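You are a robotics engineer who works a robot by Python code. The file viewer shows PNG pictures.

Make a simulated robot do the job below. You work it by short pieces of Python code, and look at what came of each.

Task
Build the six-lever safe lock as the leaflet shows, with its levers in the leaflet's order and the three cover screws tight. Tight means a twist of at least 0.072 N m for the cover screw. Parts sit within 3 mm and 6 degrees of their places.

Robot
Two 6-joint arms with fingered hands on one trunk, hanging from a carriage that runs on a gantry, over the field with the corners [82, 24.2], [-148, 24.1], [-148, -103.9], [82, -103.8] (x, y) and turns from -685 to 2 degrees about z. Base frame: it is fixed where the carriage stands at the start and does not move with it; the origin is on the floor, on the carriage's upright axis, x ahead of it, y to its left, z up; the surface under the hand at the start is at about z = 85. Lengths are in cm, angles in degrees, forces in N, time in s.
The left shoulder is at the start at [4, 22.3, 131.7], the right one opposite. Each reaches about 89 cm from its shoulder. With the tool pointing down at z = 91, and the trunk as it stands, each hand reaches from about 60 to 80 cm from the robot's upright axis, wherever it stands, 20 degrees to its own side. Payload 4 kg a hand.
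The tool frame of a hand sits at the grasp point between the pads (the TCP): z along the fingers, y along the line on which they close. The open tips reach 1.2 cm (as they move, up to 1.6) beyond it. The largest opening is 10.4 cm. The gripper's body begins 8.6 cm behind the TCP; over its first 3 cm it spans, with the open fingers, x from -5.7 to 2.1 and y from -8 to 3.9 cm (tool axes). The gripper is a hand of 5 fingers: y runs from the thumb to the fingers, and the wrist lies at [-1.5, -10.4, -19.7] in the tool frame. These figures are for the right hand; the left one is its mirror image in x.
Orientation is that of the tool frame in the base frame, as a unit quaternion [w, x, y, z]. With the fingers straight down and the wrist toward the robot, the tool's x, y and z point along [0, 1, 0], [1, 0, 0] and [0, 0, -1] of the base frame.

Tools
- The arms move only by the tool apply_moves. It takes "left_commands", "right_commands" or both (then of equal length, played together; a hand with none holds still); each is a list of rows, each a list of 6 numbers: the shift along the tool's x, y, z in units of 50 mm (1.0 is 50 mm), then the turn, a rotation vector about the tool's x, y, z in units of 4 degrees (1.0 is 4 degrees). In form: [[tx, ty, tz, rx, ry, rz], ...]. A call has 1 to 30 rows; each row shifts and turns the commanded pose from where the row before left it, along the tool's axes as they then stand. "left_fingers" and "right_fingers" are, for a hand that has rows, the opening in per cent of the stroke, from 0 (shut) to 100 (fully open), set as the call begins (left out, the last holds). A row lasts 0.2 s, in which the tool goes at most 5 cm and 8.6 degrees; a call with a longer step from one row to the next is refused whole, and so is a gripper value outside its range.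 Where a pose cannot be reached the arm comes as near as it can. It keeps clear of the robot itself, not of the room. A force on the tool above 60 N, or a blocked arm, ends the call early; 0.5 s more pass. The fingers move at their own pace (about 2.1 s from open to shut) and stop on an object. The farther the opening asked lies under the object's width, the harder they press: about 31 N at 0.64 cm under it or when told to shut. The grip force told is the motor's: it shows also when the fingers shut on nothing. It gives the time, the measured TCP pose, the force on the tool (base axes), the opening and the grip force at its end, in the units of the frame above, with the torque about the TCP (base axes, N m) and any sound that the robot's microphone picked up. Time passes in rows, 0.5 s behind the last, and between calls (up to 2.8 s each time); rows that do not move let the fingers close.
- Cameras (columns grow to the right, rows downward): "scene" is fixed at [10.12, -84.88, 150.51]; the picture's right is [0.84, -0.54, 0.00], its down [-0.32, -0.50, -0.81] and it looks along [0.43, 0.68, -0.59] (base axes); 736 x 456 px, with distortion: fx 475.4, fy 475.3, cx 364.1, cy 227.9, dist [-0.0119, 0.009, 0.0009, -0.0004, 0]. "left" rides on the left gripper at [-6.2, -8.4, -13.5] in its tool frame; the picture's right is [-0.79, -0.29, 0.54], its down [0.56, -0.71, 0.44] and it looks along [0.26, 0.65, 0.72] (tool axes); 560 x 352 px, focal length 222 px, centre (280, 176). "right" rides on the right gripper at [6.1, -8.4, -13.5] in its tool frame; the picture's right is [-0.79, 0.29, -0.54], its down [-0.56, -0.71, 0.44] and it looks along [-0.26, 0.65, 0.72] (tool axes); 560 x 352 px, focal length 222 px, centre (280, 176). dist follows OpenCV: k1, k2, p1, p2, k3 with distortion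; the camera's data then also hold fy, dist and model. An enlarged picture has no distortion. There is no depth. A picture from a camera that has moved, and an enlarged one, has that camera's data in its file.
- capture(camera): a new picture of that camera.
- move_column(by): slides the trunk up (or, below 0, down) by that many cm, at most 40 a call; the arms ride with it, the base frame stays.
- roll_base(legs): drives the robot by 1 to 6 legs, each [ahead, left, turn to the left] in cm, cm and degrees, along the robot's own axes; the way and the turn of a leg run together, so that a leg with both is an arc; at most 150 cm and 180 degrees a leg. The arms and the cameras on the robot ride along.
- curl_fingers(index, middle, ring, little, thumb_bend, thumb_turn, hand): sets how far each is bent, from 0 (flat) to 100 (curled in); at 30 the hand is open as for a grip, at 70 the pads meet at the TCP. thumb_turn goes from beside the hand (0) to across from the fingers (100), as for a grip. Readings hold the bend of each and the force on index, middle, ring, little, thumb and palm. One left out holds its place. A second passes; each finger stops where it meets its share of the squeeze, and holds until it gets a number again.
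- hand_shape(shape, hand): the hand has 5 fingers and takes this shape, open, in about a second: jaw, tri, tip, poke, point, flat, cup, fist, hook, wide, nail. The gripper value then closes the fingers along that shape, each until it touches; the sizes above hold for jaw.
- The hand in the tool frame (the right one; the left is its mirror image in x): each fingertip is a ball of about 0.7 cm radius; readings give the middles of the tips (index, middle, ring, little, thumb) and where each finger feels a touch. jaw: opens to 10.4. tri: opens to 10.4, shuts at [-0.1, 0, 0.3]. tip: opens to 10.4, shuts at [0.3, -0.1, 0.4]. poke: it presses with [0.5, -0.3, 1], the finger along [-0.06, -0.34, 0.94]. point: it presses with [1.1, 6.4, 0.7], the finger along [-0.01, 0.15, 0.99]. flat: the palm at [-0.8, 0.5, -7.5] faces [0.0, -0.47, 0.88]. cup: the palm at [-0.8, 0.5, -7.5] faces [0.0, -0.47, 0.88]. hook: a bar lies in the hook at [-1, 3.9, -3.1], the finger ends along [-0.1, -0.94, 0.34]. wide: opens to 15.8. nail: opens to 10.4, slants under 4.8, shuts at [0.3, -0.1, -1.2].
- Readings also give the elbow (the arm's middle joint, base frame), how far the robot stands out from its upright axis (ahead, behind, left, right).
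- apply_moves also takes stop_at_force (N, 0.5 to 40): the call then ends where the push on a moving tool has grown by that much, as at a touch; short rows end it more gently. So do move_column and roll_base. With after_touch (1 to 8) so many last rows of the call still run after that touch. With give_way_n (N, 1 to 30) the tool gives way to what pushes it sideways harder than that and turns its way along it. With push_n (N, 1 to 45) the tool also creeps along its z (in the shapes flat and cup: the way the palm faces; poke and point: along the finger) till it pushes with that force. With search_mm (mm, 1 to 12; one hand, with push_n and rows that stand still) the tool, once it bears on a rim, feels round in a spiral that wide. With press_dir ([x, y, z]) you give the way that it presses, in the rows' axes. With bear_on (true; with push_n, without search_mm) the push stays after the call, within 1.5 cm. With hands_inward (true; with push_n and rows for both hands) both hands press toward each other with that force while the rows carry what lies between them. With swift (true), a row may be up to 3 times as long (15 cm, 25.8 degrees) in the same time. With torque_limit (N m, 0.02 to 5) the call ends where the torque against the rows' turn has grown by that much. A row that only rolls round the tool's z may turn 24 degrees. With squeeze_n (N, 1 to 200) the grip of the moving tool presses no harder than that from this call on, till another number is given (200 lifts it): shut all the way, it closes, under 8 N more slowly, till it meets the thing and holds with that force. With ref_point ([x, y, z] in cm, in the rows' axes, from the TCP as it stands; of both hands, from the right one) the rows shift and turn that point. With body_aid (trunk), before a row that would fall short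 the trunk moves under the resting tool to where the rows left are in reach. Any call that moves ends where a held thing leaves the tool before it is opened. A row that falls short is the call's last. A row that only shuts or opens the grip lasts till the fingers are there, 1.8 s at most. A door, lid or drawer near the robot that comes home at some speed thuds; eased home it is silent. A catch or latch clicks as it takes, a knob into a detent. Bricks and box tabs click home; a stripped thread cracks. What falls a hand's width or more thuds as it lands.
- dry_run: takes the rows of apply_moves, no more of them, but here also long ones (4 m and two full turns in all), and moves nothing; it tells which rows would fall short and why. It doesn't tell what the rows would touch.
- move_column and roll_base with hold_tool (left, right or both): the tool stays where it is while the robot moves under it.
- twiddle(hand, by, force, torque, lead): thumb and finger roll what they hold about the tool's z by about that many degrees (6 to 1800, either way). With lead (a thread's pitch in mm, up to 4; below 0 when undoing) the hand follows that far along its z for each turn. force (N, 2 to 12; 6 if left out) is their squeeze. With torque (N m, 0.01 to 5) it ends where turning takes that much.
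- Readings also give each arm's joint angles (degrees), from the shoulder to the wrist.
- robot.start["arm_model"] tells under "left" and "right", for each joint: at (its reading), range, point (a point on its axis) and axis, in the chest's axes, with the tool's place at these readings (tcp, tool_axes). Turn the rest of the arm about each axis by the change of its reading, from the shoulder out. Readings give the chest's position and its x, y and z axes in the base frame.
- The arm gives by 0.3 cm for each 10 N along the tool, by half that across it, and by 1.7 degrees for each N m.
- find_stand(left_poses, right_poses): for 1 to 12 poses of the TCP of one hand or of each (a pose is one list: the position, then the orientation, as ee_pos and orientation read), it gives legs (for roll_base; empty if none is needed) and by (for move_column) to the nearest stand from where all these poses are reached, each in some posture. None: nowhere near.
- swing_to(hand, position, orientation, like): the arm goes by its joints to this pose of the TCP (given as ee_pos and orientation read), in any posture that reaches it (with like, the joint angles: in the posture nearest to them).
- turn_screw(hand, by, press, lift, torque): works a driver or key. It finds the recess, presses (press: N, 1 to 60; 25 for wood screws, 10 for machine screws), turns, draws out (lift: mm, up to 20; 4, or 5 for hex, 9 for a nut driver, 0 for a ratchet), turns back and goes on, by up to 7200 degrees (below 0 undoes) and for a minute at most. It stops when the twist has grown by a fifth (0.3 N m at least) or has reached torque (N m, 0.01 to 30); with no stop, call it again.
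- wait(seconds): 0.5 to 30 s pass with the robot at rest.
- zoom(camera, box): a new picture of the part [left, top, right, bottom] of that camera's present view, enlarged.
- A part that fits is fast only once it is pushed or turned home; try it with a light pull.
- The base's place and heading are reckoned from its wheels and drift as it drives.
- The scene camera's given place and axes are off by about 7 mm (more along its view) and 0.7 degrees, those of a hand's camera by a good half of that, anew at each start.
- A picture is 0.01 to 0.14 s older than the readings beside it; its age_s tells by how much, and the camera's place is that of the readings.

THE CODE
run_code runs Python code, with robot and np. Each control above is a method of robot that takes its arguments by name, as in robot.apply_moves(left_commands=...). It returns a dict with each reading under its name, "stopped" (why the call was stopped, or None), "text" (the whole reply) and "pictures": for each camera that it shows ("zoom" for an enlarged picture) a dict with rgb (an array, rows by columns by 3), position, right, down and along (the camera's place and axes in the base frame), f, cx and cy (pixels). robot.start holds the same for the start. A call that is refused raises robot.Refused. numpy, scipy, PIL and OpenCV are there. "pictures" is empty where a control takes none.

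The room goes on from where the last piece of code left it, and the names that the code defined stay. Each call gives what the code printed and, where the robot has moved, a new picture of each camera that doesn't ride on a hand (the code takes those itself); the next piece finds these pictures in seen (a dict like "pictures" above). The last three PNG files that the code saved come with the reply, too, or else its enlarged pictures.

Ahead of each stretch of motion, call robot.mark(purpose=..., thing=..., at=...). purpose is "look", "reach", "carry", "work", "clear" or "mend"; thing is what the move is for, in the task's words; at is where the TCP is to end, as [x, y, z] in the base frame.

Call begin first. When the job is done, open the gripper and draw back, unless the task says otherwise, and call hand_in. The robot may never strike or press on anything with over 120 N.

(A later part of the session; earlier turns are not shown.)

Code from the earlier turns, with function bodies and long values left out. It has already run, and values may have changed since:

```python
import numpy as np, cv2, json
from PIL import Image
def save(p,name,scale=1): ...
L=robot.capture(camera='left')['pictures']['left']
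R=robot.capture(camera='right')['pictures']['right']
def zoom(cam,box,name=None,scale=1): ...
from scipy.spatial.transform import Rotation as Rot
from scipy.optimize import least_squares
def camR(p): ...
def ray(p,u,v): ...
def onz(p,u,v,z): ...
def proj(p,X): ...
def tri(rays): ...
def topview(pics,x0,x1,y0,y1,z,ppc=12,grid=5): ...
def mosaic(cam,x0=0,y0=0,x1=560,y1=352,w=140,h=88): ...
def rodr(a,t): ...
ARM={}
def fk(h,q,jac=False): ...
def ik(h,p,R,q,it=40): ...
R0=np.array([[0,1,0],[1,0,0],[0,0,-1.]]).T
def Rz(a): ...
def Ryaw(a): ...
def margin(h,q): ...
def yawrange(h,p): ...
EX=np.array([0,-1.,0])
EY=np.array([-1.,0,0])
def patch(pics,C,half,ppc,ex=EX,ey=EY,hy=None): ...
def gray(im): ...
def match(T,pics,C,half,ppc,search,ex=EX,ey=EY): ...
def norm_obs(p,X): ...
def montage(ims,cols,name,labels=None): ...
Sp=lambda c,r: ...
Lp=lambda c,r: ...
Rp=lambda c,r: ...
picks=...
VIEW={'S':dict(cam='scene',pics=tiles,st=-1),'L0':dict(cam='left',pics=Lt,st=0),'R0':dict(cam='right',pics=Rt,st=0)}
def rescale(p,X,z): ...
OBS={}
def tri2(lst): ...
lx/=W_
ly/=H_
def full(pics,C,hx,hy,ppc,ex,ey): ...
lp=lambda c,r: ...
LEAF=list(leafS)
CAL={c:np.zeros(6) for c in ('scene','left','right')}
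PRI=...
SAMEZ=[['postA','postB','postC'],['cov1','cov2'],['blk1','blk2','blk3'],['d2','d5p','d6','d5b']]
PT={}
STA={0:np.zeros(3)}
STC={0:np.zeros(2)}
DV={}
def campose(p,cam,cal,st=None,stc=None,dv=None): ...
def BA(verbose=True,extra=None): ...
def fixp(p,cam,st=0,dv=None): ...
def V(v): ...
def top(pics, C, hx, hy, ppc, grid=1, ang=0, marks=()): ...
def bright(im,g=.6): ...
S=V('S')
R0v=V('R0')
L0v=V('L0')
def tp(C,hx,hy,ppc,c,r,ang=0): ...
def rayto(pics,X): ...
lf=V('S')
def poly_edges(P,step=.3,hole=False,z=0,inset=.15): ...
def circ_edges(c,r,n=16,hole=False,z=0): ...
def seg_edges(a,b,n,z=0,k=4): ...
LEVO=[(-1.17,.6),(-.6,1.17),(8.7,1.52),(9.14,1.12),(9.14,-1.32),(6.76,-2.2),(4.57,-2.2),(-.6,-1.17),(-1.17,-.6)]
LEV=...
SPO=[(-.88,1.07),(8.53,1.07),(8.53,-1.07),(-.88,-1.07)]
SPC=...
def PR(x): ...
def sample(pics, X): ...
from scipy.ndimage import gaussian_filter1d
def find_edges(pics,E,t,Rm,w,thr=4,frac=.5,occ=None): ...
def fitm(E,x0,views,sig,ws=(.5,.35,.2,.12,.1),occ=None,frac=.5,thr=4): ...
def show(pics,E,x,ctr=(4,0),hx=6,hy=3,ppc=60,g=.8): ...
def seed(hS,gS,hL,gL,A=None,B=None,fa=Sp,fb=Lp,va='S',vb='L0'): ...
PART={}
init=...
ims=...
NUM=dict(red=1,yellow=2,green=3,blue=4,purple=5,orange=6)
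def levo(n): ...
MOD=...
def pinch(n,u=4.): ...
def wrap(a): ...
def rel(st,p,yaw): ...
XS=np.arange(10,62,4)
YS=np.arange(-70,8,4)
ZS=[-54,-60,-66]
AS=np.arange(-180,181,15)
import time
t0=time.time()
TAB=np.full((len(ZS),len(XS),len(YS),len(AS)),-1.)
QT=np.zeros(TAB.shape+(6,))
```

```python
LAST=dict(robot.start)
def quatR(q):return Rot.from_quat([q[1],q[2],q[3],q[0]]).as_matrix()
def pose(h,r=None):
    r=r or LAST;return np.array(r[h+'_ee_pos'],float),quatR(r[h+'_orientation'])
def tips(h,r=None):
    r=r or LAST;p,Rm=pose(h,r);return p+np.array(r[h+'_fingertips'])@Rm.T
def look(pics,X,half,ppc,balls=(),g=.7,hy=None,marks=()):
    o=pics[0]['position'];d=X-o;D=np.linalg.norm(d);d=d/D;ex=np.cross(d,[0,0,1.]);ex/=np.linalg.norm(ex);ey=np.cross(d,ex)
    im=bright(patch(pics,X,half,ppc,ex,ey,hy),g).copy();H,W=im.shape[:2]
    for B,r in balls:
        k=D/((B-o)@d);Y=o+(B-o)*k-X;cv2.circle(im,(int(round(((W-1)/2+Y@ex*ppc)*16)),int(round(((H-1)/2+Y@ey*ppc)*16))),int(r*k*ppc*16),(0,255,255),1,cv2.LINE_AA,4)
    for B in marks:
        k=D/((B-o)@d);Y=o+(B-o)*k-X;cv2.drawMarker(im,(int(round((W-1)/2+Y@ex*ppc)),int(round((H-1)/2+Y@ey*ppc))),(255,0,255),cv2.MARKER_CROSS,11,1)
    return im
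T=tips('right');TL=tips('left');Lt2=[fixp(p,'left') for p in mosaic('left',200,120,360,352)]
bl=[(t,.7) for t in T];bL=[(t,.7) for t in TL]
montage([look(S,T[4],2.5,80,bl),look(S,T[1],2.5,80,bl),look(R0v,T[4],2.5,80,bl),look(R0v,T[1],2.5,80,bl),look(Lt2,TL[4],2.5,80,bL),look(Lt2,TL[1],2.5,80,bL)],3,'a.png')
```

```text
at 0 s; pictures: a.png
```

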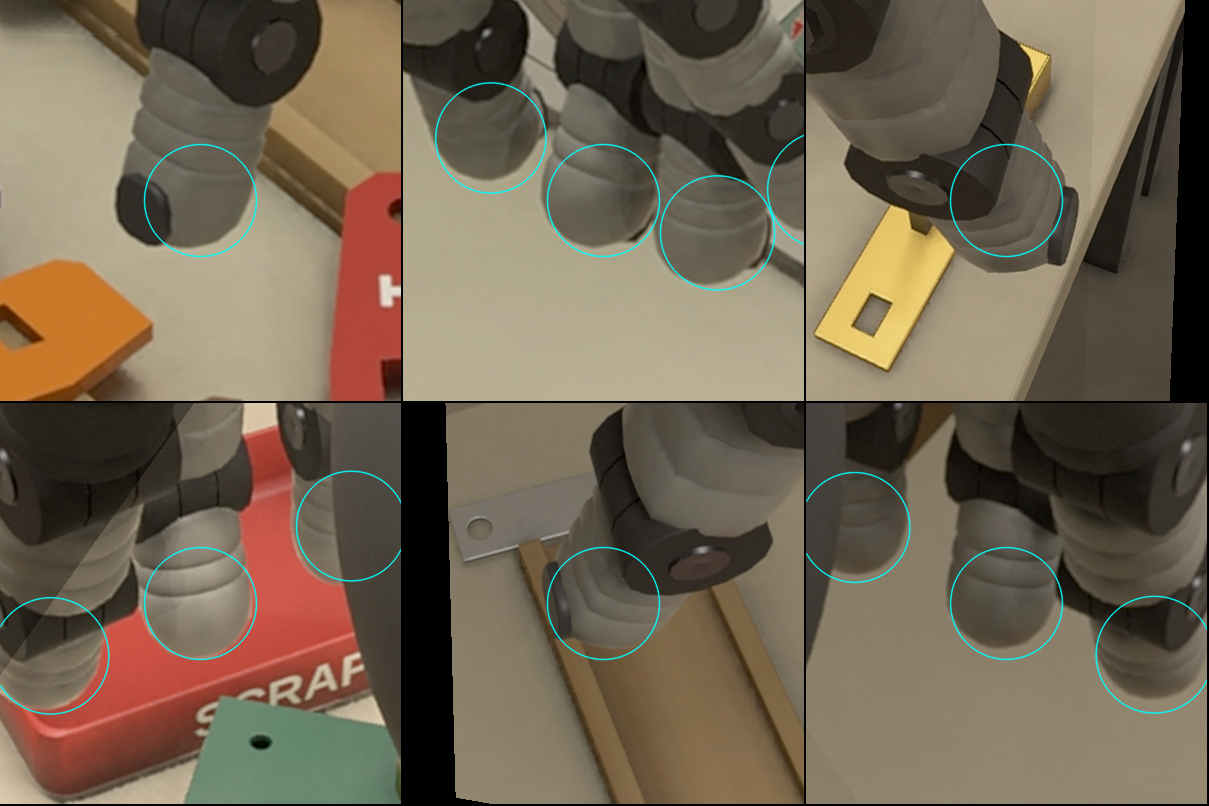

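```python
C=np.array([52.5,-35,85.45]);f=lambda c,r:tp(C,12,4.5,60,c,r)
hc,e=tri([rayto(S,f(1208,292)),rayto(R0v,f(1325,331))]);print('head corner',hc,e)
for c in [(1021,113),(1221,127),(1010,272)]:print(rescale(S[0],f(*c),hc[2]))
for c in [(1281,366),(1297,208)]:print('bottom',rescale(S[0],f(*c),85.05))
for z in (88.7,88.9,89.1):print('stump',rescale(S[0],f(675,92),z))
BT=poly_edges([(-4.22,.42),(-2.85,.42),(-2.85,-.42),(-4.22,-.42)],.2,True)+seg_edges((-4.92,-1.36),(-4.92,1.36),(-1,0),k=8)+seg_edges((-5.5,1.36),(3,1.36),(0,1),k=16)+seg_edges((-5.5,-1.36),(4,-1.36),(0,-1),k=18)+seg_edges((1.98,-.42),(1.98,.42),(1,0))
BOLT=np.array(BT)
x,info=fitm(BOLT,[53.03,-37.12,85.4,-94.3,0,0],[S,R0v],[1,1,.3,5,.2,.2],ws=(.2,.12,.1));print(x,info);PART['bolt']=x
t,Rm=PR(x);print('head corner in bolt frame',(hc-t)@Rm)
montage([show(v,BOLT,x,(1.3,0),7.5,2.5,80) for v in (S,R0v)],1,'a.png')

from scipy.spatial.transform import Slerp
from scipy.interpolate import PchipInterpolator
def brief(r,h):
    p,Rm=pose(h,r);e=Rot.from_matrix(Rm@R0.T).as_euler('ZYX',degrees=True)
    print(f"t={r['clock']} {h} p={p} ypr={e.round(1)} F={r[h+'_ft_force']} T={r[h+'_wrist_torque']} open={r[h+'_opening']} grip={r[h+'_grip_force']} ff={r[h+'_finger forces']} stop={r['stopped']}")
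def upd(r):
    LAST.update({k:v for k,v in r.items() if k not in('pictures',)});return r
def rows_from(P,Rs):
    rows=[]
    for i in range(1,len(P)):
        rows.append(list(np.r_[(P[i]-P[i-1])@Rs[i-1]/5,np.degrees(Rot.from_matrix(Rs[i-1].T@Rs[i]).as_rotvec())/4]))
    return [[float(a) for a in r] for r in rows]
def curve(p0,Ra,way,rad=4):
    # way: list of (position, rotation); corners are rounded
    Ps=[np.array(p0,float)]+[np.array(w[0],float) for w in way];Rs=[Ra]+[w[1] for w in way]
    rv=[np.zeros(3)]
    yaw=[Rot.from_matrix(r@R0.T).as_euler('ZYX',degrees=True) for r in Rs]
    for i in range(1,len(yaw)):
        yaw[i][0]=way[i-1][2] if len(way[i-1])>2 else yaw[i-1][0]+wrap(yaw[i][0]-yaw[i-1][0])
    K=np.array([np.r_[p,np.array(y)*.5] for p,y in zip(Ps,yaw)]);pts=[K[0]]
    for i in range(1,len(K)-1):
        a=K[i-1]-K[i];b=K[i+1]-K[i];la=np.linalg.norm(a);lb=np.linalg.norm(b)
        A=K[i]+a/max(la,1e-9)*min(rad,la*.5);B=K[i]+b/max(lb,1e-9)*min(rad,lb*.5)
        pts+=[(1-s)**2*A+2*s*(1-s)*K[i]+s*s*B for s in np.linspace(0,1,12)]
    pts.append(K[-1]);return np.array(pts)
def plan(h,way,v=3.2,n=None,rad=4,start=None,ease=True):
    p0,Ra=start or pose(h);pts=curve(p0,Ra,way,rad)
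    d=np.diff(pts,axis=0);s=np.r_[0,np.cumsum(np.maximum(np.linalg.norm(d[:,:3],axis=1),np.linalg.norm(d[:,3:],axis=1)*2*v/8.0 if v>1 else np.linalg.norm(d[:,3:],axis=1))+1e-9)]
    m=int(np.ceil(s[-1]/v))
    N=n or max(1,m+(3 if ease and m>1 else 0))
    w=np.ones(N)
    if ease and N>3:
        k=np.arange(N);w=np.minimum(1,np.minimum((k+1)/2.5,(N-k)/3.0))
    u=np.r_[0,np.cumsum(w)]/w.sum()*s[-1]
    Q=np.stack([np.interp(u,s,pts[:,j]) for j in range(6)],1)
    Rs=[Rot.from_euler('ZYX',q[3:]*2,degrees=True).as_matrix()@R0 for q in Q]
    return rows_from(Q[:,:3],Rs),Q
def go(h,way,fingers=None,v=3.2,rad=4,ease=True,still=0,n=None,**kw):
    rows,Q=plan(h,way,v,n,rad,ease=ease);rows+= [[0.]*6]*still
    assert len(rows)<=30,len(rows)
    a={h+'_commands':rows}
    if fingers is not None:a[h+'_fingers']=float(fingers)
    r=upd(robot.apply_moves(**a,**kw));brief(r,h);return r
def dry(h,way,**k):
    rows,Q=plan(h,way,**k);r=robot.dry_run(**{h+'_commands':rows});print(len(rows),r['text'][:600])
def mark(purpose,thing,at):robot.mark(purpose=purpose,thing=thing,at=[round(float(a),2) for a in at])
hb=t+Rm@np.r_[5.8,0,0];print(hb)
dry('right',[(np.r_[hb[:2],92.],Ryaw(x[3])),(np.r_[hb[:2],86.8],Ryaw(x[3])),(np.r_[hb[:2],94],Ryaw(x[3])),([61.4,-27.5,94],Ryaw(-90)),([61.4,-27.5,89],Ryaw(-90))])
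```

```text
head corner [ 51.159 -44.132  86.997] [0.015450217606276859, 0.01545021760626017]
[ 54.055 -41.088  86.997]
[ 53.827 -44.342  86.997]
[ 51.467 -40.909  86.997]
bottom [ 51.149 -44.1    85.05 ]
bottom [ 53.798 -44.368  85.05 ]
stump [ 53.219 -36.785  88.7  ]
stump [ 53.081 -36.941  88.9  ]
stump [ 52.942 -37.097  89.1  ]
[ 53.049 -37.067  85.474 -93.929  -0.173  -1.245] {'n': 116, 'inl': 93, 'med': 0.019, 'sd': array([0.01, 0.01, 0.02, 0.17, 0.19, 0.51])}
head corner in bolt frame [ 7.183 -1.433  1.471]
[ 52.651 -42.853  85.491]
24 every row is in reach
right fingertips at the last pose, as now bent (base frame): [[62.5, -33.3, 88.8], [60.4, -33.4, 88.7], [58.3, -33.4, 89.1], [55.9, -33.0, 90.9], [61.4, -21.6, 88.8]]
at 0 s; pictures: scene, a.png
```

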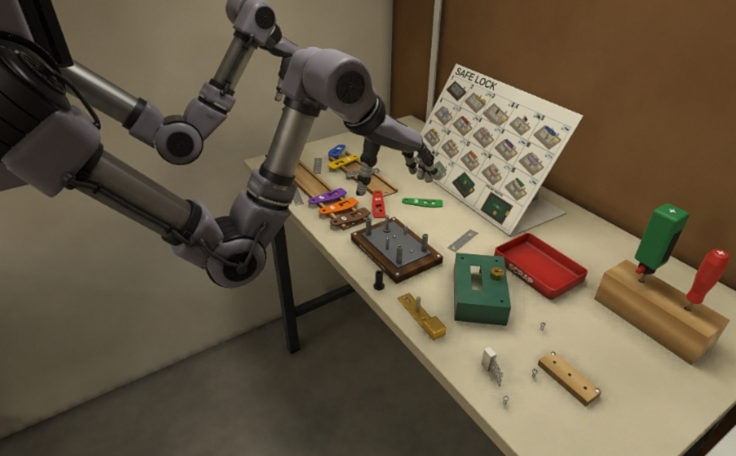

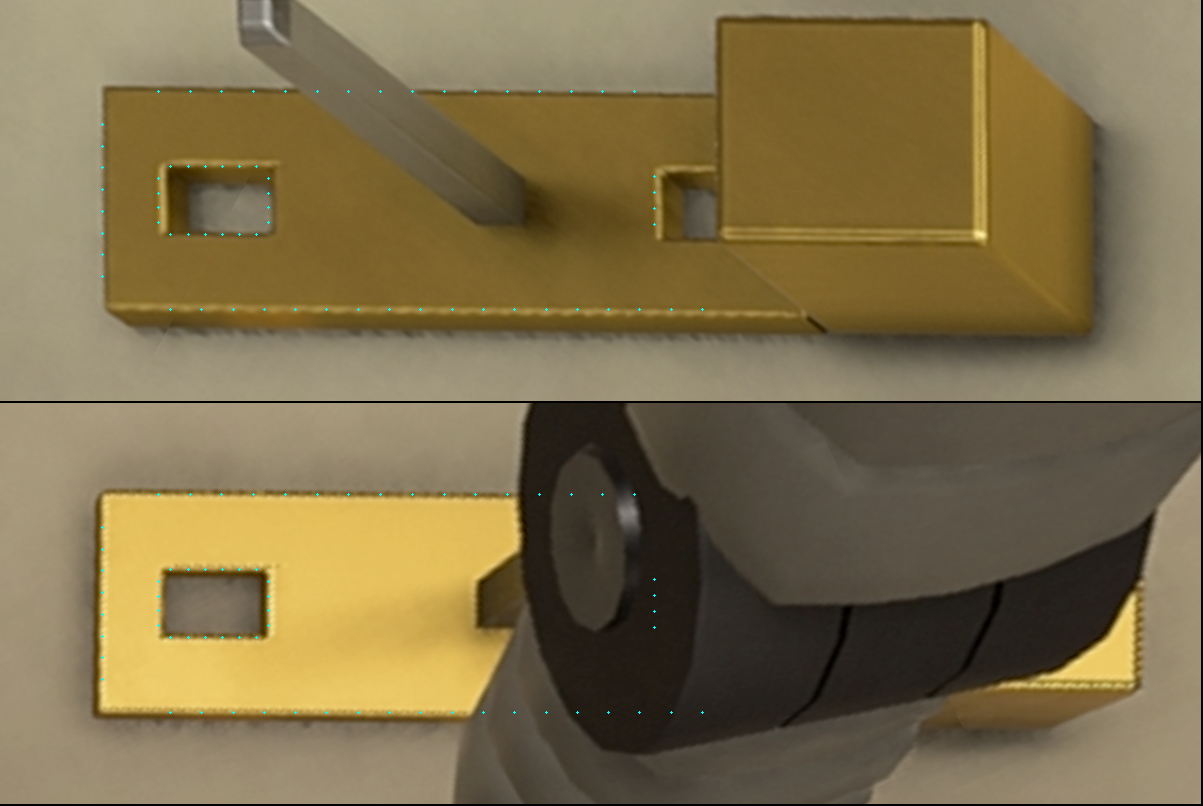

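```python
t,Rm=PR(np.r_[PART['bolt'][:4],0,0]);hb=t+Rm@np.r_[5.58,0,0];yb=PART['bolt'][3]
mark('reach','bolt',[hb[0],hb[1],91.5])
r=upd(robot.hand_shape(shape='tri',hand='right'));print(r['right_fingertips'])
r=go('right',[(np.r_[hb[:2],97.],Ryaw(yb*.85)),(np.r_[hb[:2],91.5],Ryaw(yb))],fingers=44)
print(r['text']);print(r['pictures'].keys())
```

```text
[[1.14, 5.76, 0.37], [-0.93, 5.87, 0.43], [-2.69, -0.81, -5.34], [-4.27, -0.95, -5.53], [0.0, -5.91, 0.25]]
t=4.4 right p=[ 52.67 -42.7   91.65] ypr=[-93.9  -0.2   0.2] F=[0.1, 0.2, 0.0] T=[0.03, 0.04, -0.01] open=4.63 grip=0.0 ff=[0.1, 0.1, 0.0, 0.0, 0.0, 0.0] stop=None
clock: 4.4
left_ee_pos: [59.01, 19.79, 109.4]
left_orientation: [0.0, 0.707, 0.707, 0.0]
left_ft_force: [-0.2, 0.0, 0.5]
left_wrist_torque: [-0.01, -0.01, 0.01]
left_opening: 10.36
left_grip_force: 0.1
left_shape: jaw
left_bend: [30.0, 30.0, 30.0, 30.0, 30.0, 98.0]
left_finger forces: [0.0, 0.0, 0.0, 0.0, 0.1, 0.0]
left_fingertips: [[-1.06, 5.78, 0.31], [1.0, 5.93, 0.42], [3.15, 5.91, -0.04], [5.6, 5.53, -1.77], [0.02, -5.97, 0.21]]
left_joint angles: [38.2, -13.7, 0.0, 103.0, -14.1, -103.8, -3.1]
left_elbow: [26.99, 14.29, 107.2]
right_ee_pos: [52.67, -42.7, 91.65]
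right_orientation: [0.002, 0.999, -0.034, 0.002]
right_ft_force: [0.1, 0.2, 0.0]
right_wrist_torque: [0.03, 0.04, -0.01]
right_opening: 4.63
right_grip_force: 0.0
right_shape: tri
right_bend: [53.0, 52.0, 95.0, 96.0, 52.0, 100.0]
right_finger forces: [0.1, 0.1, 0.0, 0.0, 0.0, 0.0]
right_fingertips: [[0.82, 3.03, 0.35], [-1.01, 2.92, 0.37], [-2.52, -0.62, -5.56], [-4.2, -0.94, -6.2], [-0.03, -3.18, 0.35]]
right_joint angles: [27.1, 6.3, 0.0, 77.5, -32.5, -103.0, 83.1]
right_elbow: [22.17, -26.05, 102.79]
right joints allow a turn about the tool's z of: [30.0, -190.0]
trunk travel left (down, up): [-49.0, 31.0]
robot x, y, heading: [-0.3, -0.23, 0.1]
stands out: [66.6, 9.4, 29.0, 49.1]
chest position: [-0.01, 0.05, 131.64]
chest axes: [[1.0, 0.0, 0.0], [0.0, 1.0, 0.0], [0.0, 0.0, 1.0]]
dict_keys([])
at 4 s; pictures: scene
```

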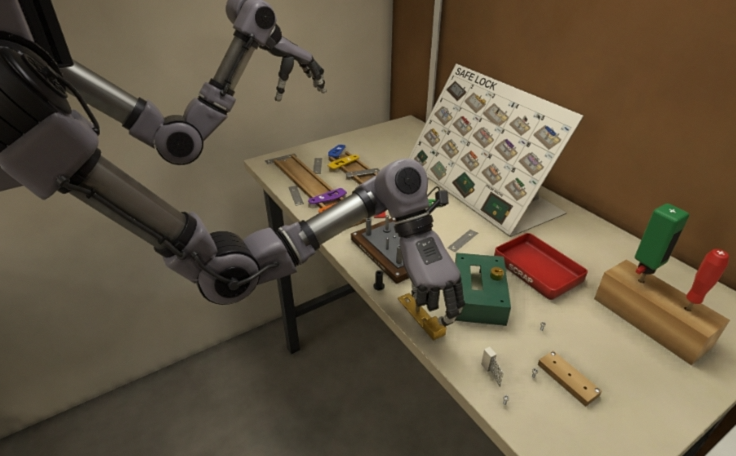

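```python
CUR={'st':0}
SZ={'scene':(736,456,122,76),'left':(560,352,112,70),'right':(560,352,112,70)}
def cover(cam,pts,rad=1.5,st=None):
    # zoomed tiles that cover the given base-frame points; returns nominal pictures
    st=CUR['st'] if st is None else st
    W,H,w,h=SZ[cam];p0=robot.capture(camera=cam)['pictures'][cam];pf=fixp(p0,cam,st)
    sx=int(w*.8);sy=int(h*.8);xs=list(range(0,W-w,sx))+[W-w];ys=list(range(0,H-h,sy))+[H-h];need=set()
    for X in pts:
        D=(np.asarray(X)-pf['position'])@pf['along']
        if D<2:continue
        u,v=proj(pf,X);m=rad*pf['f']/D
        for du in np.linspace(-m,m,5):
            for dv in np.linspace(-m,m,5):
                if 0<=u+du<W and 0<=v+dv<H:
                    need.add((min(xs,key=lambda x:abs(x+w/2-u-du)),min(ys,key=lambda y:abs(y+h/2-v-dv))))
    return [zoom(cam,[x,y,x+w,y+h]) for x,y in sorted(need)] or [p0],p0
def snap(cam,pts,rad=1.5):
    T,p0=cover(cam,pts,rad);return [fixp(p,cam,CUR['st']) for p in T]
TPL={}
def make_templates():
    S_=V('S')
    for n in PT:
        if n in TPL:continue
        if n in LEAF:TPL[n]=(patch(S_,PT[n],1.1,40,lx,ly),1.1,40,lx,ly)
        else:
            src=V('R0') if n.startswith('post') else S_
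            TPL[n]=(patch(src,PT[n],picks[n][0],60),picks[n][0],60,EX,EY)
make_templates()
GONE=set(['d4','d1'])
def addview(name,cam,search=.35,minsc=.85,extra_pts=(),only=None):
    names=[n for n in TPL if n not in GONE and (only is None or n in only)]
    T,p0=cover(cam,[PT[n] for n in names]+list(extra_pts),1.4+search)
    VIEW[name]=dict(cam=cam,pics=T,st=CUR['st'],full=p0);P=V(name);got=[]
    for n in names:
        tpl,half,ppc,ex,ey=TPL[n]
        if (PT[n]-P[0]['position'])@P[0]['along']<3:continue
        if (patch(P,PT[n],half+.1,10,ex,ey).sum(2)==0).mean()>.02:continue
        C,sc=match(tpl,P,PT[n],half,ppc,search,ex,ey)
        if sc>minsc:OBS[n][name]=norm_obs(P[0],C);got.append((n,round(sc,2),np.round(C-PT[n],2).tolist()))
    print(name,got);return got
addview('R1','right',extra_pts=list(tips('right'))+[t,hb]);BA()
save(VIEW['R1']['full'],'b.png',2)
S1=snap('scene',[hb,hb+[0,0,5],[57,34.7,85.2]],5)
T=tips('right');bl=[(t_,.7) for t_ in T]
montage([look(S1,hb+[0,0,4],6,55,bl),look(V('R1'),hb+[0,0,4],6,55,bl)],2,'a.png')
Image.fromarray(bright(top(S1,np.array([58,34.5,85.25]),4,6,70),.7)).save('c.png')
```

```text
R1 [('blk1', 0.99, [0.26, 0.05, 0.0]), ('blk2', 0.99, [0.28, 0.09, 0.0]), ('blk3', 0.99, [0.27, 0.12, 0.0])]
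scene [ 0.421 -0.016 -1.113] [0.273 0.139 0.375] sd [0.284 0.281 0.596] [0.081 0.193 0.176]
left [-0.056 -0.132 -0.037] [ 0.206  0.355 -0.31 ] sd [0.255 0.249 0.235] [0.193 0.162 0.192]
right [-0.145  0.046  0.101] [-0.099  0.004 -0.208] sd [0.172 0.16  0.189] [0.181 0.17  0.177]
rms 0.003646517872281924 [(('blk1', 'S'), np.float64(0.011)), (('blk1', 'R1'), np.float64(0.008)), (('postC', 'R0'), np.float64(0.007)), (('d6', 'R0'), np.float64(0.006)), (('d6', 'S'), np.float64(0.006))]
stands {}
at 4 s; pictures: b.png, a.png, c.png
```

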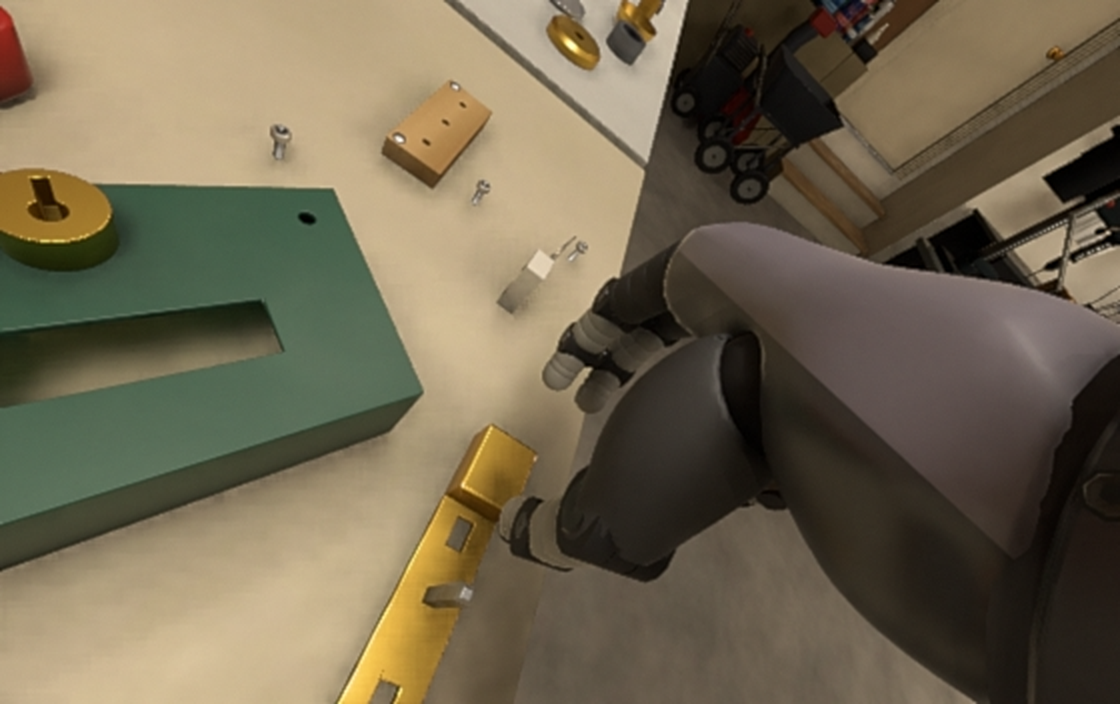

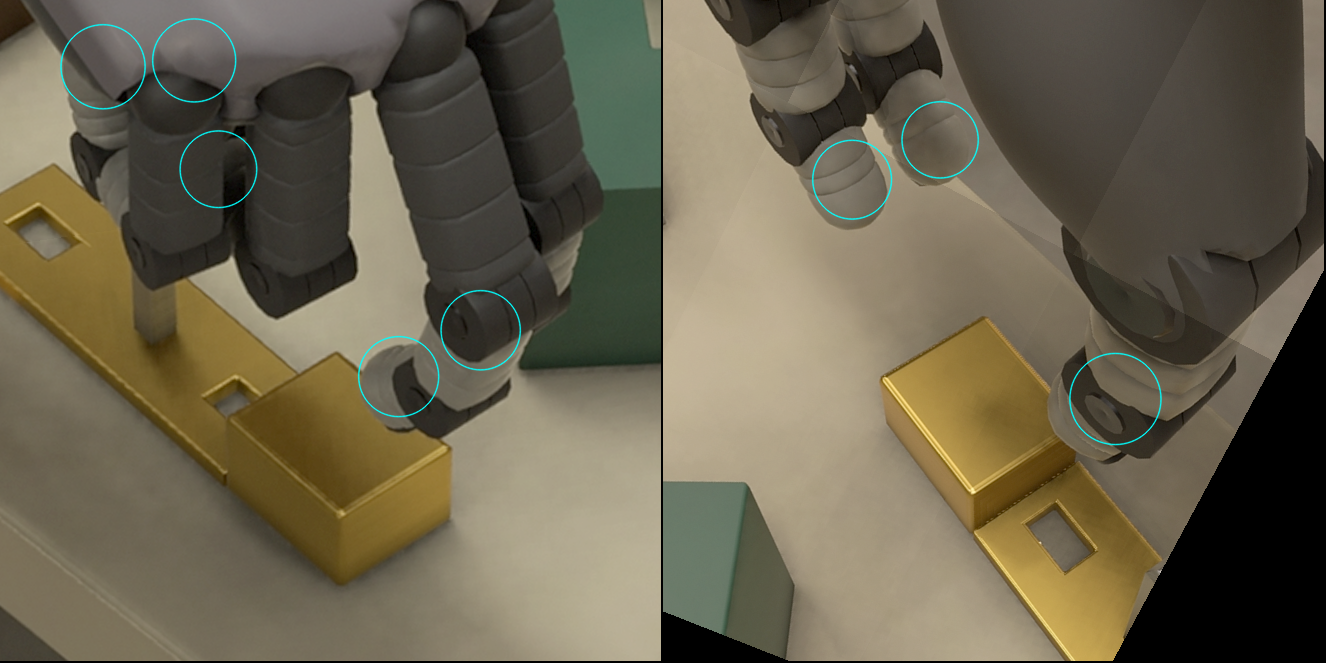

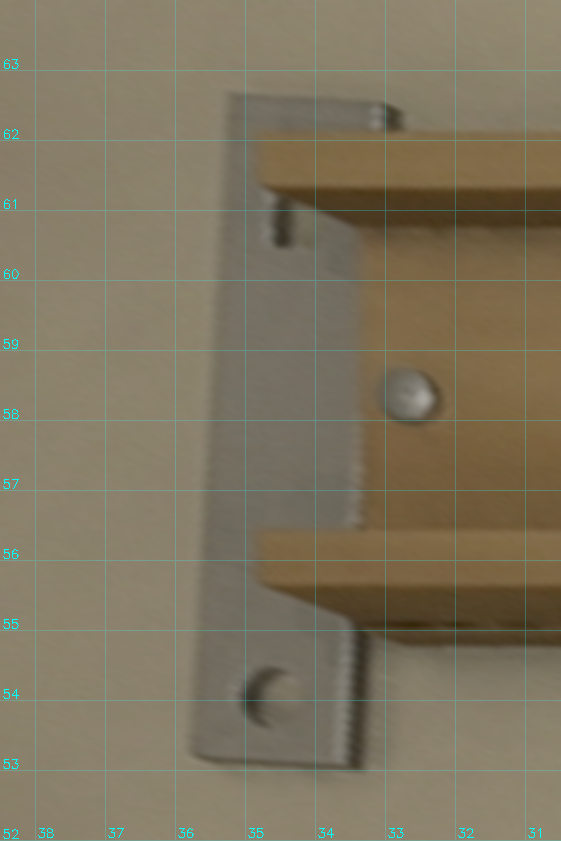

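```python
BOLT=np.array(BT+seg_edges((3.35,-.42),(3.35,.42),(-1,0))+seg_edges((1.98,.42),(3.35,.42),(0,-1))+seg_edges((1.98,-.42),(3.35,-.42),(0,1)))
x,info=fitm(BOLT,PART['bolt'],[V('S'),V('R0'),V('R1')],[1,1,.3,5,.2,.2],ws=(.3,.2,.12,.1));print(x,info)
x1,info=fitm(BOLT,x,[V('R1')],[1,1,.02,5,.05,.05],ws=(.2,.12,.1));print(x1,info)
PART['bolt']=x
montage([show(v,BOLT,x,(1.3,0),7.5,2.5,70) for v in (V('S'),V('R1'))],1,'a.png')
t,Rm=PR(np.r_[x[:4],0,0]);hb=t+Rm@np.r_[5.68,0.05,0];print(hb,PT['postA'],PT['blk1'])
```

```text
[ 53.229 -37.234  85.234 -93.535   0.494  -1.208] {'n': 166, 'inl': 98, 'med': 0.032, 'sd': array([0.01, 0.01, 0.01, 0.14, 0.21, 0.19])}
[ 53.294 -37.395  85.229 -94.932   0.497  -1.209] {'n': 49, 'inl': 35, 'med': 0.01, 'sd': array([0.01, 0.01, 0.02, 0.24, 0.05, 0.05])}
[ 52.929 -42.907  85.234] [ 57.352 -14.005  91.46 ] [ 64.485 -59.867  86.276]
at 4 s; pictures: a.png
```

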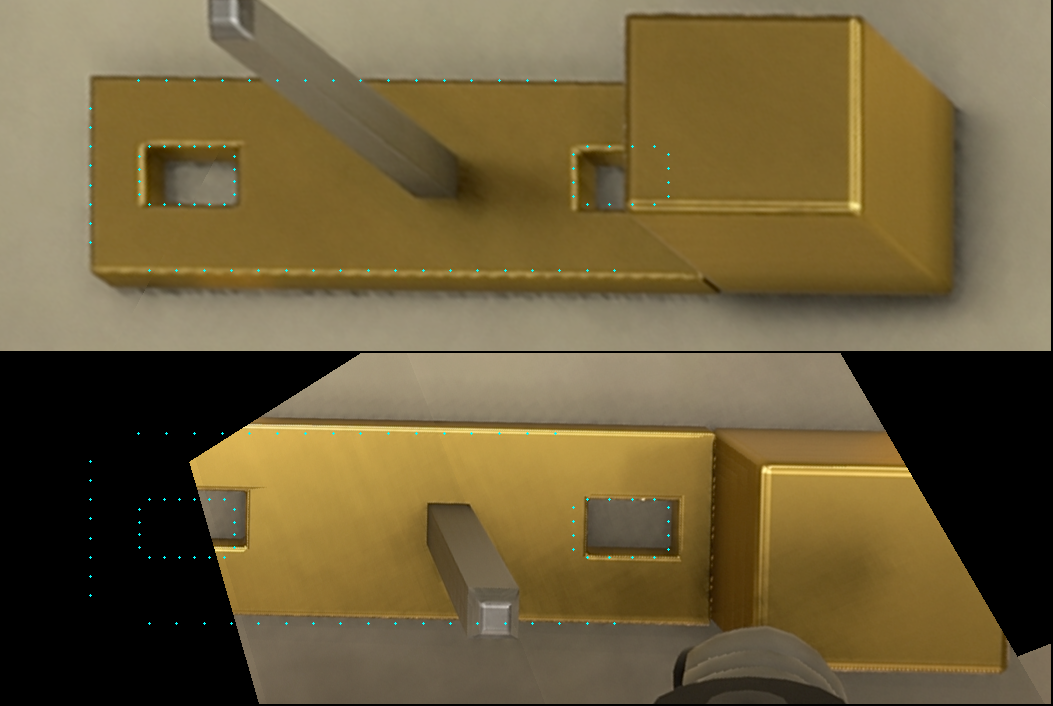

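```python
VIEW['R1']['pics']=mosaic('right',0,0,400,352,112,70)
S=V('S');R1=V('R1');zc=PT['cov1'][2]
def newpt(n,X,half,views,search=.4,minsc=.75):
    S_=V('S');T=patch(S_,X,half,60);OBS[n]={'S':norm_obs(S_[0],X)};out=[T];picks[n]=(half,)
    for v in views:
        P=V(v);C,sc=match(T,P,X,half,60,search)
        print(n,v,round(sc,2),None if C is None else C-X)
        if sc>minsc:OBS[n][v]=norm_obs(P[0],C);out.append(patch(P,C,half,60))
    return out
d=PT['cov1']-np.array([66.902,-33.667,89.815])
ims=newpt('cov3',np.array([64.55,-46.75,89.815])+d,.6,['R1'])
ims+=newpt('boss',np.array([68.4,-41.4,91.35])+d,1.0,['R1'])
montage(ims,4,'a.png')
montage([bright(top(P,np.array([60,-46,zc]),8,10,40),.7) for P in (S,R1)],2,'b.png')
T=tips('right')
montage([look(R1,T[i],1.6,150,[(T[i],.7)]) for i in (0,1,4)]+[look(V('R0'),tips('right',robot.start)[i],1.6,150,[(tips('right',robot.start)[i],.7)]) for i in (0,1,4)],3,'c.png')
```

```text
cov3 R1 0.98 [ 0.014 -0.029  0.   ]
boss R1 0.43 [-0.007  0.069  0.   ]
at 4 s; pictures: a.png, b.png, c.png
```

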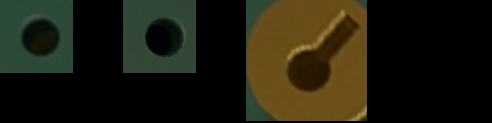

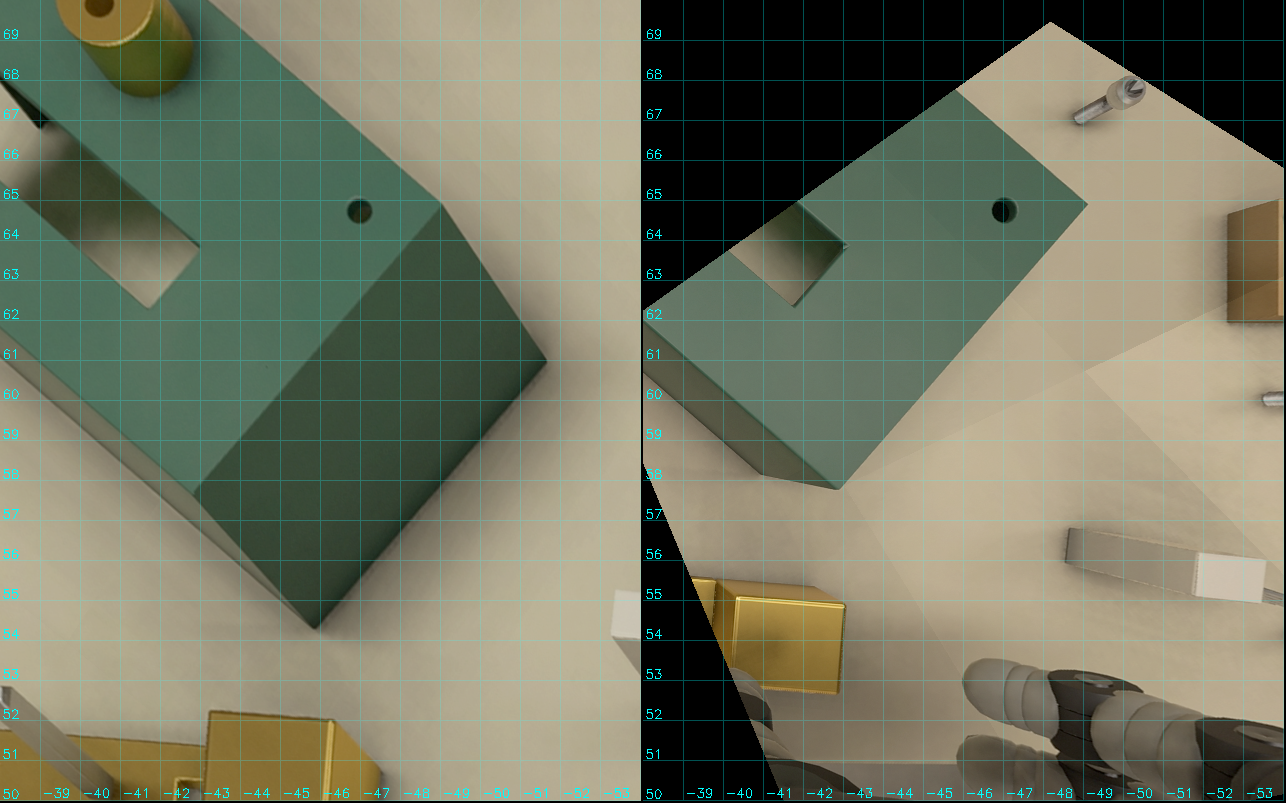

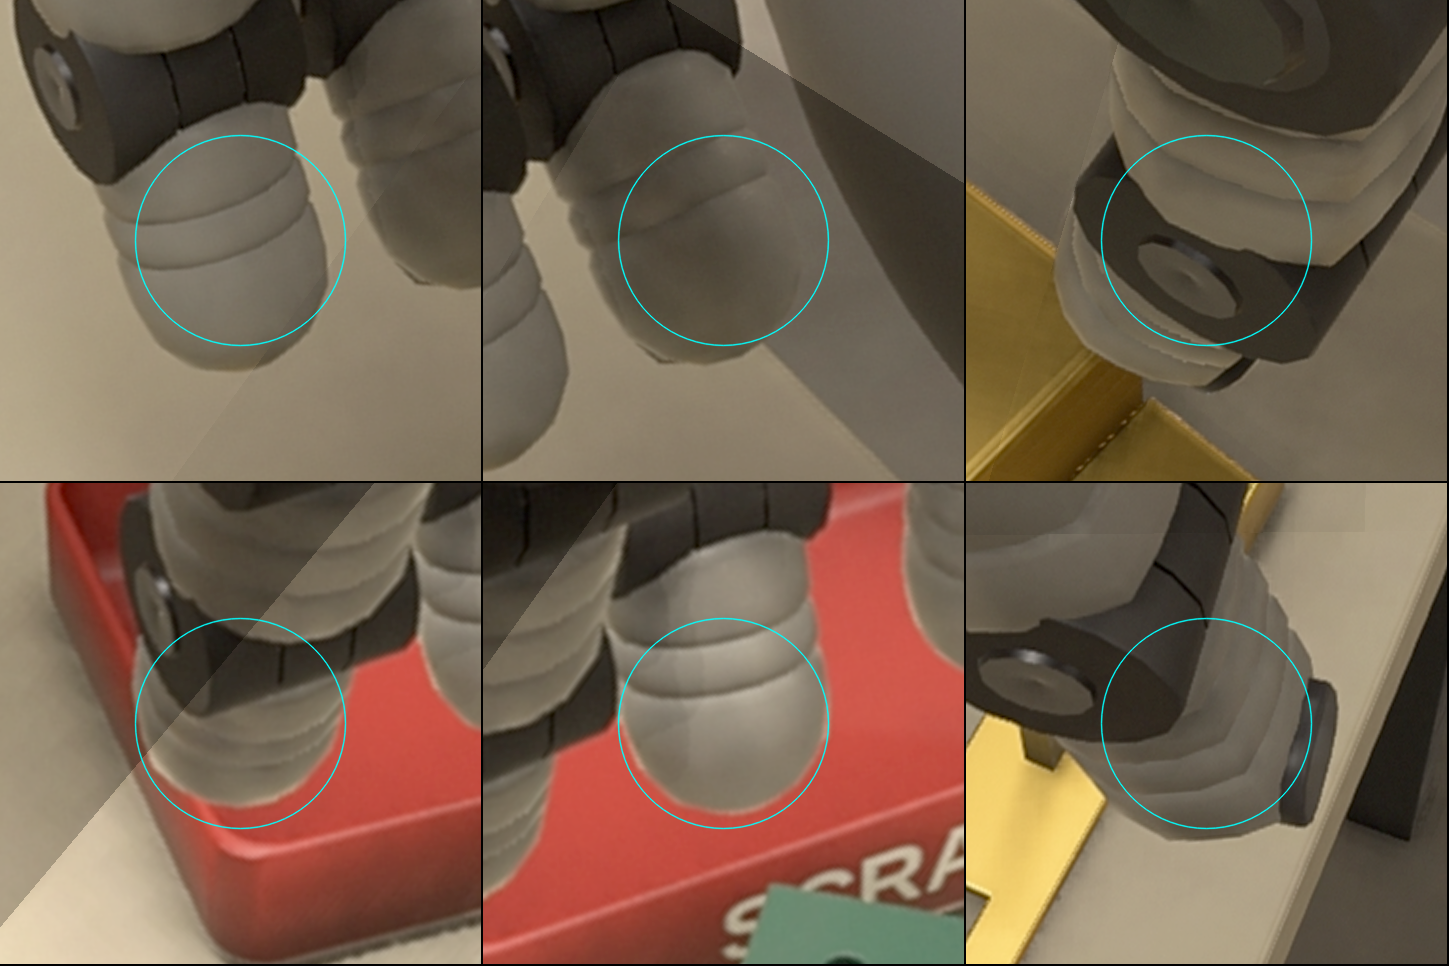

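```python
c=robot.capture(camera='right');print({k:v for k,v in c.items() if k not in('pictures',)})
p=c['pictures']['right'];print(p['position'],VIEW['R1']['full']['position'])
P,Rm=pose('right');print((p['position']-P)@Rm, Rm.T@camR(p))
P,Rm=pose('right',robot.start);print((R['position']-P)@Rm, Rm.T@camR(R))
```

```text
{'stopped': None, 'text': 'taken', 'taken': ''}
[ 59.35 -34.74 105.1 ] [ 59.35 -34.74 105.1 ]
[  6.179  -8.344 -13.457] [[-0.788 -0.559 -0.258]
 [ 0.289 -0.706  0.647]
 [-0.544  0.435  0.717]]
[  6.08   -8.33  -13.793] [[-0.788 -0.56  -0.256]
 [ 0.292 -0.705  0.646]
 [-0.543  0.434  0.719]]
at 4 s; pictures: none, as the robot has not moved
```

```python
import inspect
def patch(pics,C,half,ppc,ex=EX,ey=EY,hy=None):
    hy=hy or half
    n=int(round(half*ppc));m=int(round(hy*ppc))
    a=np.arange(-n,n+1)/ppc;b=np.arange(-m,m+1)/ppc
    X=np.asarray(C,float)+a[None,:,None]*ex+b[:,None,None]*ey
    out=np.zeros(X.shape,np.uint8);done=np.zeros(X.shape[:2],bool);sc=[]
    c=(X-pics[0]['position'])@camR(pics[0]);front=c[...,2]>1;xy=c[...,:2]/np.maximum(c[...,2:],1)
    for p in pics:
        uv=proj(p,C);h,w=p['rgb'].shape[:2];sc.append(min(uv[0],w-uv[0],uv[1],h-uv[1]))
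    for i in np.argsort(sc)[::-1]:
        p=pics[i];uv=(xy*p['f']+[p['cx'],p['cy']]).astype(np.float32);h,w=p['rgb'].shape[:2]
        mk=(uv[...,0]>1)&(uv[...,0]<w-2)&(uv[...,1]>1)&(uv[...,1]<h-2)&~done&front
        if mk.any():
            im=cv2.remap(p['rgb'],uv[...,0],uv[...,1],cv2.INTER_CUBIC);out[mk]=im[mk];done|=mk
        if done.all():break
    return out
def orth(M):u,s,vt=np.linalg.svd(M);return u@vt
TC={'right':(np.array([6.12,-8.37,-13.5]),orth(np.array([[-0.788,-0.5595,-0.257],[0.2905,-0.7055,0.6465],[-0.5435,0.4345,0.718]])))}
TC['left']=(np.array([-6.16,-8.37,-13.5]),orth(np.array([[-0.788,0.5595,0.257],[-0.2905,-0.7055,0.6465],[0.5435,0.4345,0.718]])))
def lookpt(pics,X,half,ppc,c,r,hy=None):
    o=pics[0]['position'];d=X-o;d=d/np.linalg.norm(d);ex=np.cross(d,[0,0,1.]);ex/=np.linalg.norm(ex);ey=np.cross(d,ex)
    return X+ex*(c-round(half*ppc))/ppc+ey*(r-round((hy or half)*ppc))/ppc
TIPO=[]
for v,rd,i,c in (('R1',LAST,0,(228,270)),('R1',LAST,1,(222,262)),('R0',robot.start,0,(238,222)),('R0',robot.start,1,(241,228))):
    P=V(v);TIPO.append(('right',np.array(rd['right_fingertips'][i]),norm_obs(P[0],lookpt(P,tips('right',rd)[i],1.6,150,*c))))
C=np.array([60,-46,zc])
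def addpt(n,lst):
    OBS[n]={v:norm_obs(P[0],X) for v,P,X in lst};PT.pop(n,None)
f=lambda c,r:tp(C,8,10,40,c,r)
addpt('cc1',[('S',S,f(443,203.5)),('R1',R1,f(1088-643,204))])
addpt('cc2',[('S',S,f(193,492)),('R1',R1,f(838-643,490))])
addpt('cb2',[('S',S,f(315,629)),('R1',R1,f(762-643,475))])
addpt('bh',[('S',S,f(334,720)),('R1',R1,f(846-643,604))])
OBS.pop('boss');SAMEZ[1]=['cov1','cov2','cov3','cc1','cc2']
def extra(cal,sta,dv,pt,cp):
    r=[]
    for h,X,xy in TIPO:
        o=TC[h][0]+TC[h][1]@cal[h][:3];Rc=TC[h][1]@Rot.from_rotvec(cal[h][3:]).as_matrix();c=(X-o)@Rc;r.append((c[:2]/c[2]-xy)*c[2]/.07)
    return r
src=inspect.getsource if False else None
def BA(verbose=True):
    names=[n for n in OBS if len(OBS[n])>=2];sts=[s for s in STA if s!=0];hv=[v for v in VIEW if VIEW[v]['cam']!='scene' and any(v in OBS[n] for n in names)]
    for n in names:
        if n not in PT:
            rs=[]
            for v,xy in OBS[n].items():
                W=VIEW[v];o,Rc=campose(W['pics'][0],W['cam'],CAL[W['cam']],STA.get(W['st']),STC.get(W['st']),DV.get(v));d=Rc@np.r_[xy,1];rs.append((o,d/np.linalg.norm(d)))
            PT[n]=tri(rs)[0]
    x0=np.concatenate([CAL[c] for c in CAL]+[STA[s] for s in sts]+[DV.get(v,np.zeros(6)) for v in hv]+[PT[n] for n in names])
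    allv=['S']+hv;L_=[(i,allv.index(v),xy,n,v) for i,n in enumerate(names) for v,xy in OBS[n].items()]
    In=np.array([l[0] for l in L_]);Iv=np.array([l[1] for l in L_]);XY=np.array([l[2] for l in L_])
    NOM={v:dict(VIEW[v]['pics'][0]) for v in allv}
    for v in hv:
        if 'shift' in VIEW[v]:NOM[v]['position']=NOM[v]['position']+VIEW[v]['shift']
    def unpack(x):
        cal={c:x[6*i:6*i+6] for i,c in enumerate(CAL)};k=18;sta={0:np.zeros(3)}
        for s in sts:sta[s]=x[k:k+3];k+=3
        dv={}
        for v in hv:dv[v]=x[k:k+6];k+=6
        return cal,sta,dv,x[k:].reshape(-1,3)
    def res(x,rep=False):
        cal,sta,dv,P=unpack(x);r=[cal[c]/PRI[c] for c in cal]+[sta[s]/np.array([2,2,1.5]) for s in sts]+[(dv[v]-np.r_[VIEW[v].get('shift',np.zeros(3)),0,0,0])/np.r_[[.08]*3,np.radians([.1]*3)] for v in hv]
        cp=[campose(VIEW[v]['pics'][0],VIEW[v]['cam'],cal[VIEW[v]['cam']],sta.get(VIEW[v]['st']),STC.get(VIEW[v]['st']),dv.get(v)) for v in allv]
        O=np.array([c[0] for c in cp]);RC=np.array([c[1] for c in cp]);c=np.einsum('ni,nij->nj',P[In]-O[Iv],RC[Iv]);e=(c[:,:2]/c[:,2:]-XY)*c[:,2:]
        if rep:return {(l[3],l[4]):float(np.linalg.norm(a)) for l,a in zip(L_,e)}
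        r.append(e.ravel()/.02)
        for g in SAMEZ:
            z=np.array([P[names.index(n),2] for n in g if n in names])
            if len(z)>1:r.append((z-z.mean())/.01)
        return np.concatenate(r+extra(cal,sta,dv,None,cp))
    s=least_squares(res,x0,loss='soft_l1',f_scale=2,x_scale='jac',max_nfev=30)
    cal,sta,dv,P=unpack(s.x);CAL.update(cal);STA.update(sta);PT.update(dict(zip(names,P)));DV.update(dv)
    e=res(s.x,True);sd=np.sqrt(np.diag(np.linalg.inv(s.jac.T@s.jac)))
    if verbose:
        for i,c in enumerate(CAL):print(c,CAL[c][:3],np.degrees(CAL[c][3:]),'sd',sd[6*i:6*i+3],np.degrees(sd[6*i+3:6*i+6]))
        print('rms',round(np.sqrt(np.mean(np.square(list(e.values())))),3),[(k,round(v,3)) for k,v in sorted(e.items(),key=lambda t:-t[1])[:4]])
        print('stands',{s:STA[s] for s in sts},'dv',{v:DV[v][:3].round(2).tolist() for v in hv[-3:]})
def eeshift(h,p,rd):
    P,Rm=pose(h,rd);return (P+Rm@TC[h][0]-p['position'])/2
VIEW['R0']['shift']=eeshift('right',R,robot.start);VIEW['L0']['shift']=eeshift('left',L,robot.start);VIEW['R1']['shift']=eeshift('right',VIEW['R1']['full'],LAST)
BA();print(PT['postA'],PT['blk1'],PT['cb2'],PT['bh'])
x,info=fitm(BOLT,PART['bolt'],[V('S'),V('R0'),V('R1')],[1,1,.3,5,.2,.2],ws=(.3,.2,.12,.1));print(x,info);PART['bolt']=x
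montage([show(v,BOLT,x,(1.3,0),7.5,2.5,70) for v in (V('S'),V('R1'))],1,'a.png')
def toolof(pics,h):
    # tool pose that belongs to a corrected hand-camera picture
    Rc=TC[h][1]@Rot.from_rotvec(CAL[h][3:]).as_matrix();o=TC[h][0]+TC[h][1]@CAL[h][:3]
    Rt=camR(pics[0])@Rc.T;return pics[0]['position']-Rt@o,Rt
print(toolof(V('R1'),'right')[0],toolof(V('R0'),'right')[0])
```

```text
scene [ 0.473 -0.051 -1.248] [0.247 0.109 0.355] sd [0.27  0.139 0.355] [0.064 0.184 0.145]
left [-0.055 -0.087 -0.041] [ 0.205  0.345 -0.345] sd [0.227 0.196 0.187] [0.192 0.166 0.184]
right [-0.009 -0.014 -0.05 ] [-0.104 -0.011 -0.274] sd [0.065 0.059 0.123] [0.142 0.162 0.167]
rms 0.005 [(('bh', 'S'), 0.018), (('bh', 'R1'), 0.018), (('cc2', 'R1'), 0.014), (('cc2', 'S'), 0.013)]
stands {} dv {'L0': [-0.03, -0.07, 0.04], 'R0': [-0.02, -0.01, -0.15], 'R1': [-0.04, 0.05, 0.01]}
[ 57.311 -14.062  91.499] [ 64.465 -59.949  86.338] [ 57.642 -42.883  84.992] [ 53.928 -44.616  86.875]
[ 53.169 -37.318  85.32  -93.971   0.103  -1.201] {'n': 178, 'inl': 119, 'med': 0.024, 'sd': array([0.01, 0.01, 0.01, 0.15, 0.16, 0.18])}
[ 52.672 -42.685  91.634] [ 52.344 -28.286 109.826]
at 4 s; pictures: a.png
```

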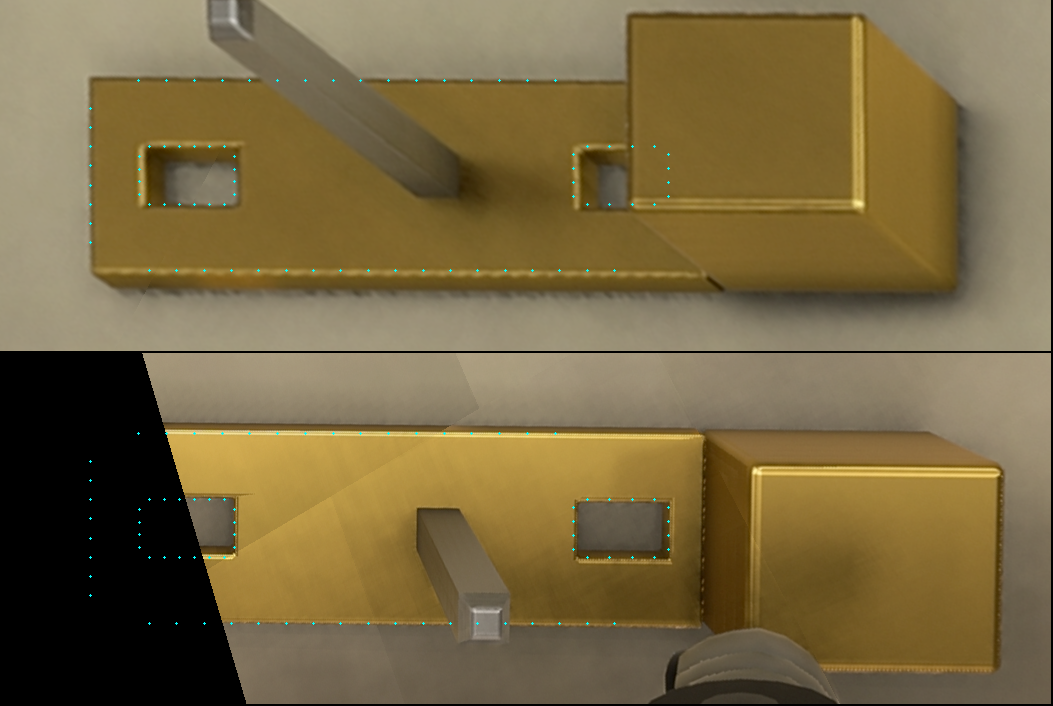

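```python
t,Rm=PR(np.r_[PART['bolt'][:4],0,0]);hb=t+Rm@np.r_[5.72,0.05,0];yb=PART['bolt'][3]
mark('reach','bolt',[hb[0],hb[1],86.6])
r=go('right',[(np.r_[hb[:2],89.5],Ryaw(yb)),(np.r_[hb[:2],86.62],Ryaw(yb))],v=1.2,ease=False,stop_at_force=6)
def grip(h,f,n=1,**kw):
    r=upd(robot.apply_moves(**{h+'_commands':[[0.]*6]*n,h+'_fingers':float(f)},**kw));brief(r,h);print('tips',r[h+'_fingertips']);return r
if not r['stopped']:
    r=grip('right',0,squeeze_n=25)
    P=snap('right',[hb,t],5);Sx=snap('scene',[hb],6)
    montage([look(Sx,hb+[0,0,2],6,55),look(P,hb+[0,1.5,1],6,55)],2,'a.png')
```

```text
t=6.8 right p=[ 52.8 -43.   86.7] ypr=[-93.9  -0.   -0.3] F=[-0.8, 0.4, 1.8] T=[0.06, 0.0, 0.03] open=4.63 grip=0.0 ff=[0.1, 0.0, 0.1, 0.0, 1.7, 0.0] stop=None
t=8.1 right p=[ 52.82 -43.01  86.7 ] ypr=[-93.9   0.1  -0.1] F=[0.3, 0.3, 2.7] T=[0.03, -0.03, 0.02] open=2.92 grip=25.2 ff=[5.3, 7.0, 0.1, 0.0, 14.7, 0.0] stop=None
tips [[0.67, 1.98, 0.37], [-0.98, 2.0, 0.43], [-2.66, -0.68, -5.58], [-4.17, -0.99, -6.32], [0.0, -2.34, 0.35]]
at 8 s; pictures: scene, a.png
```

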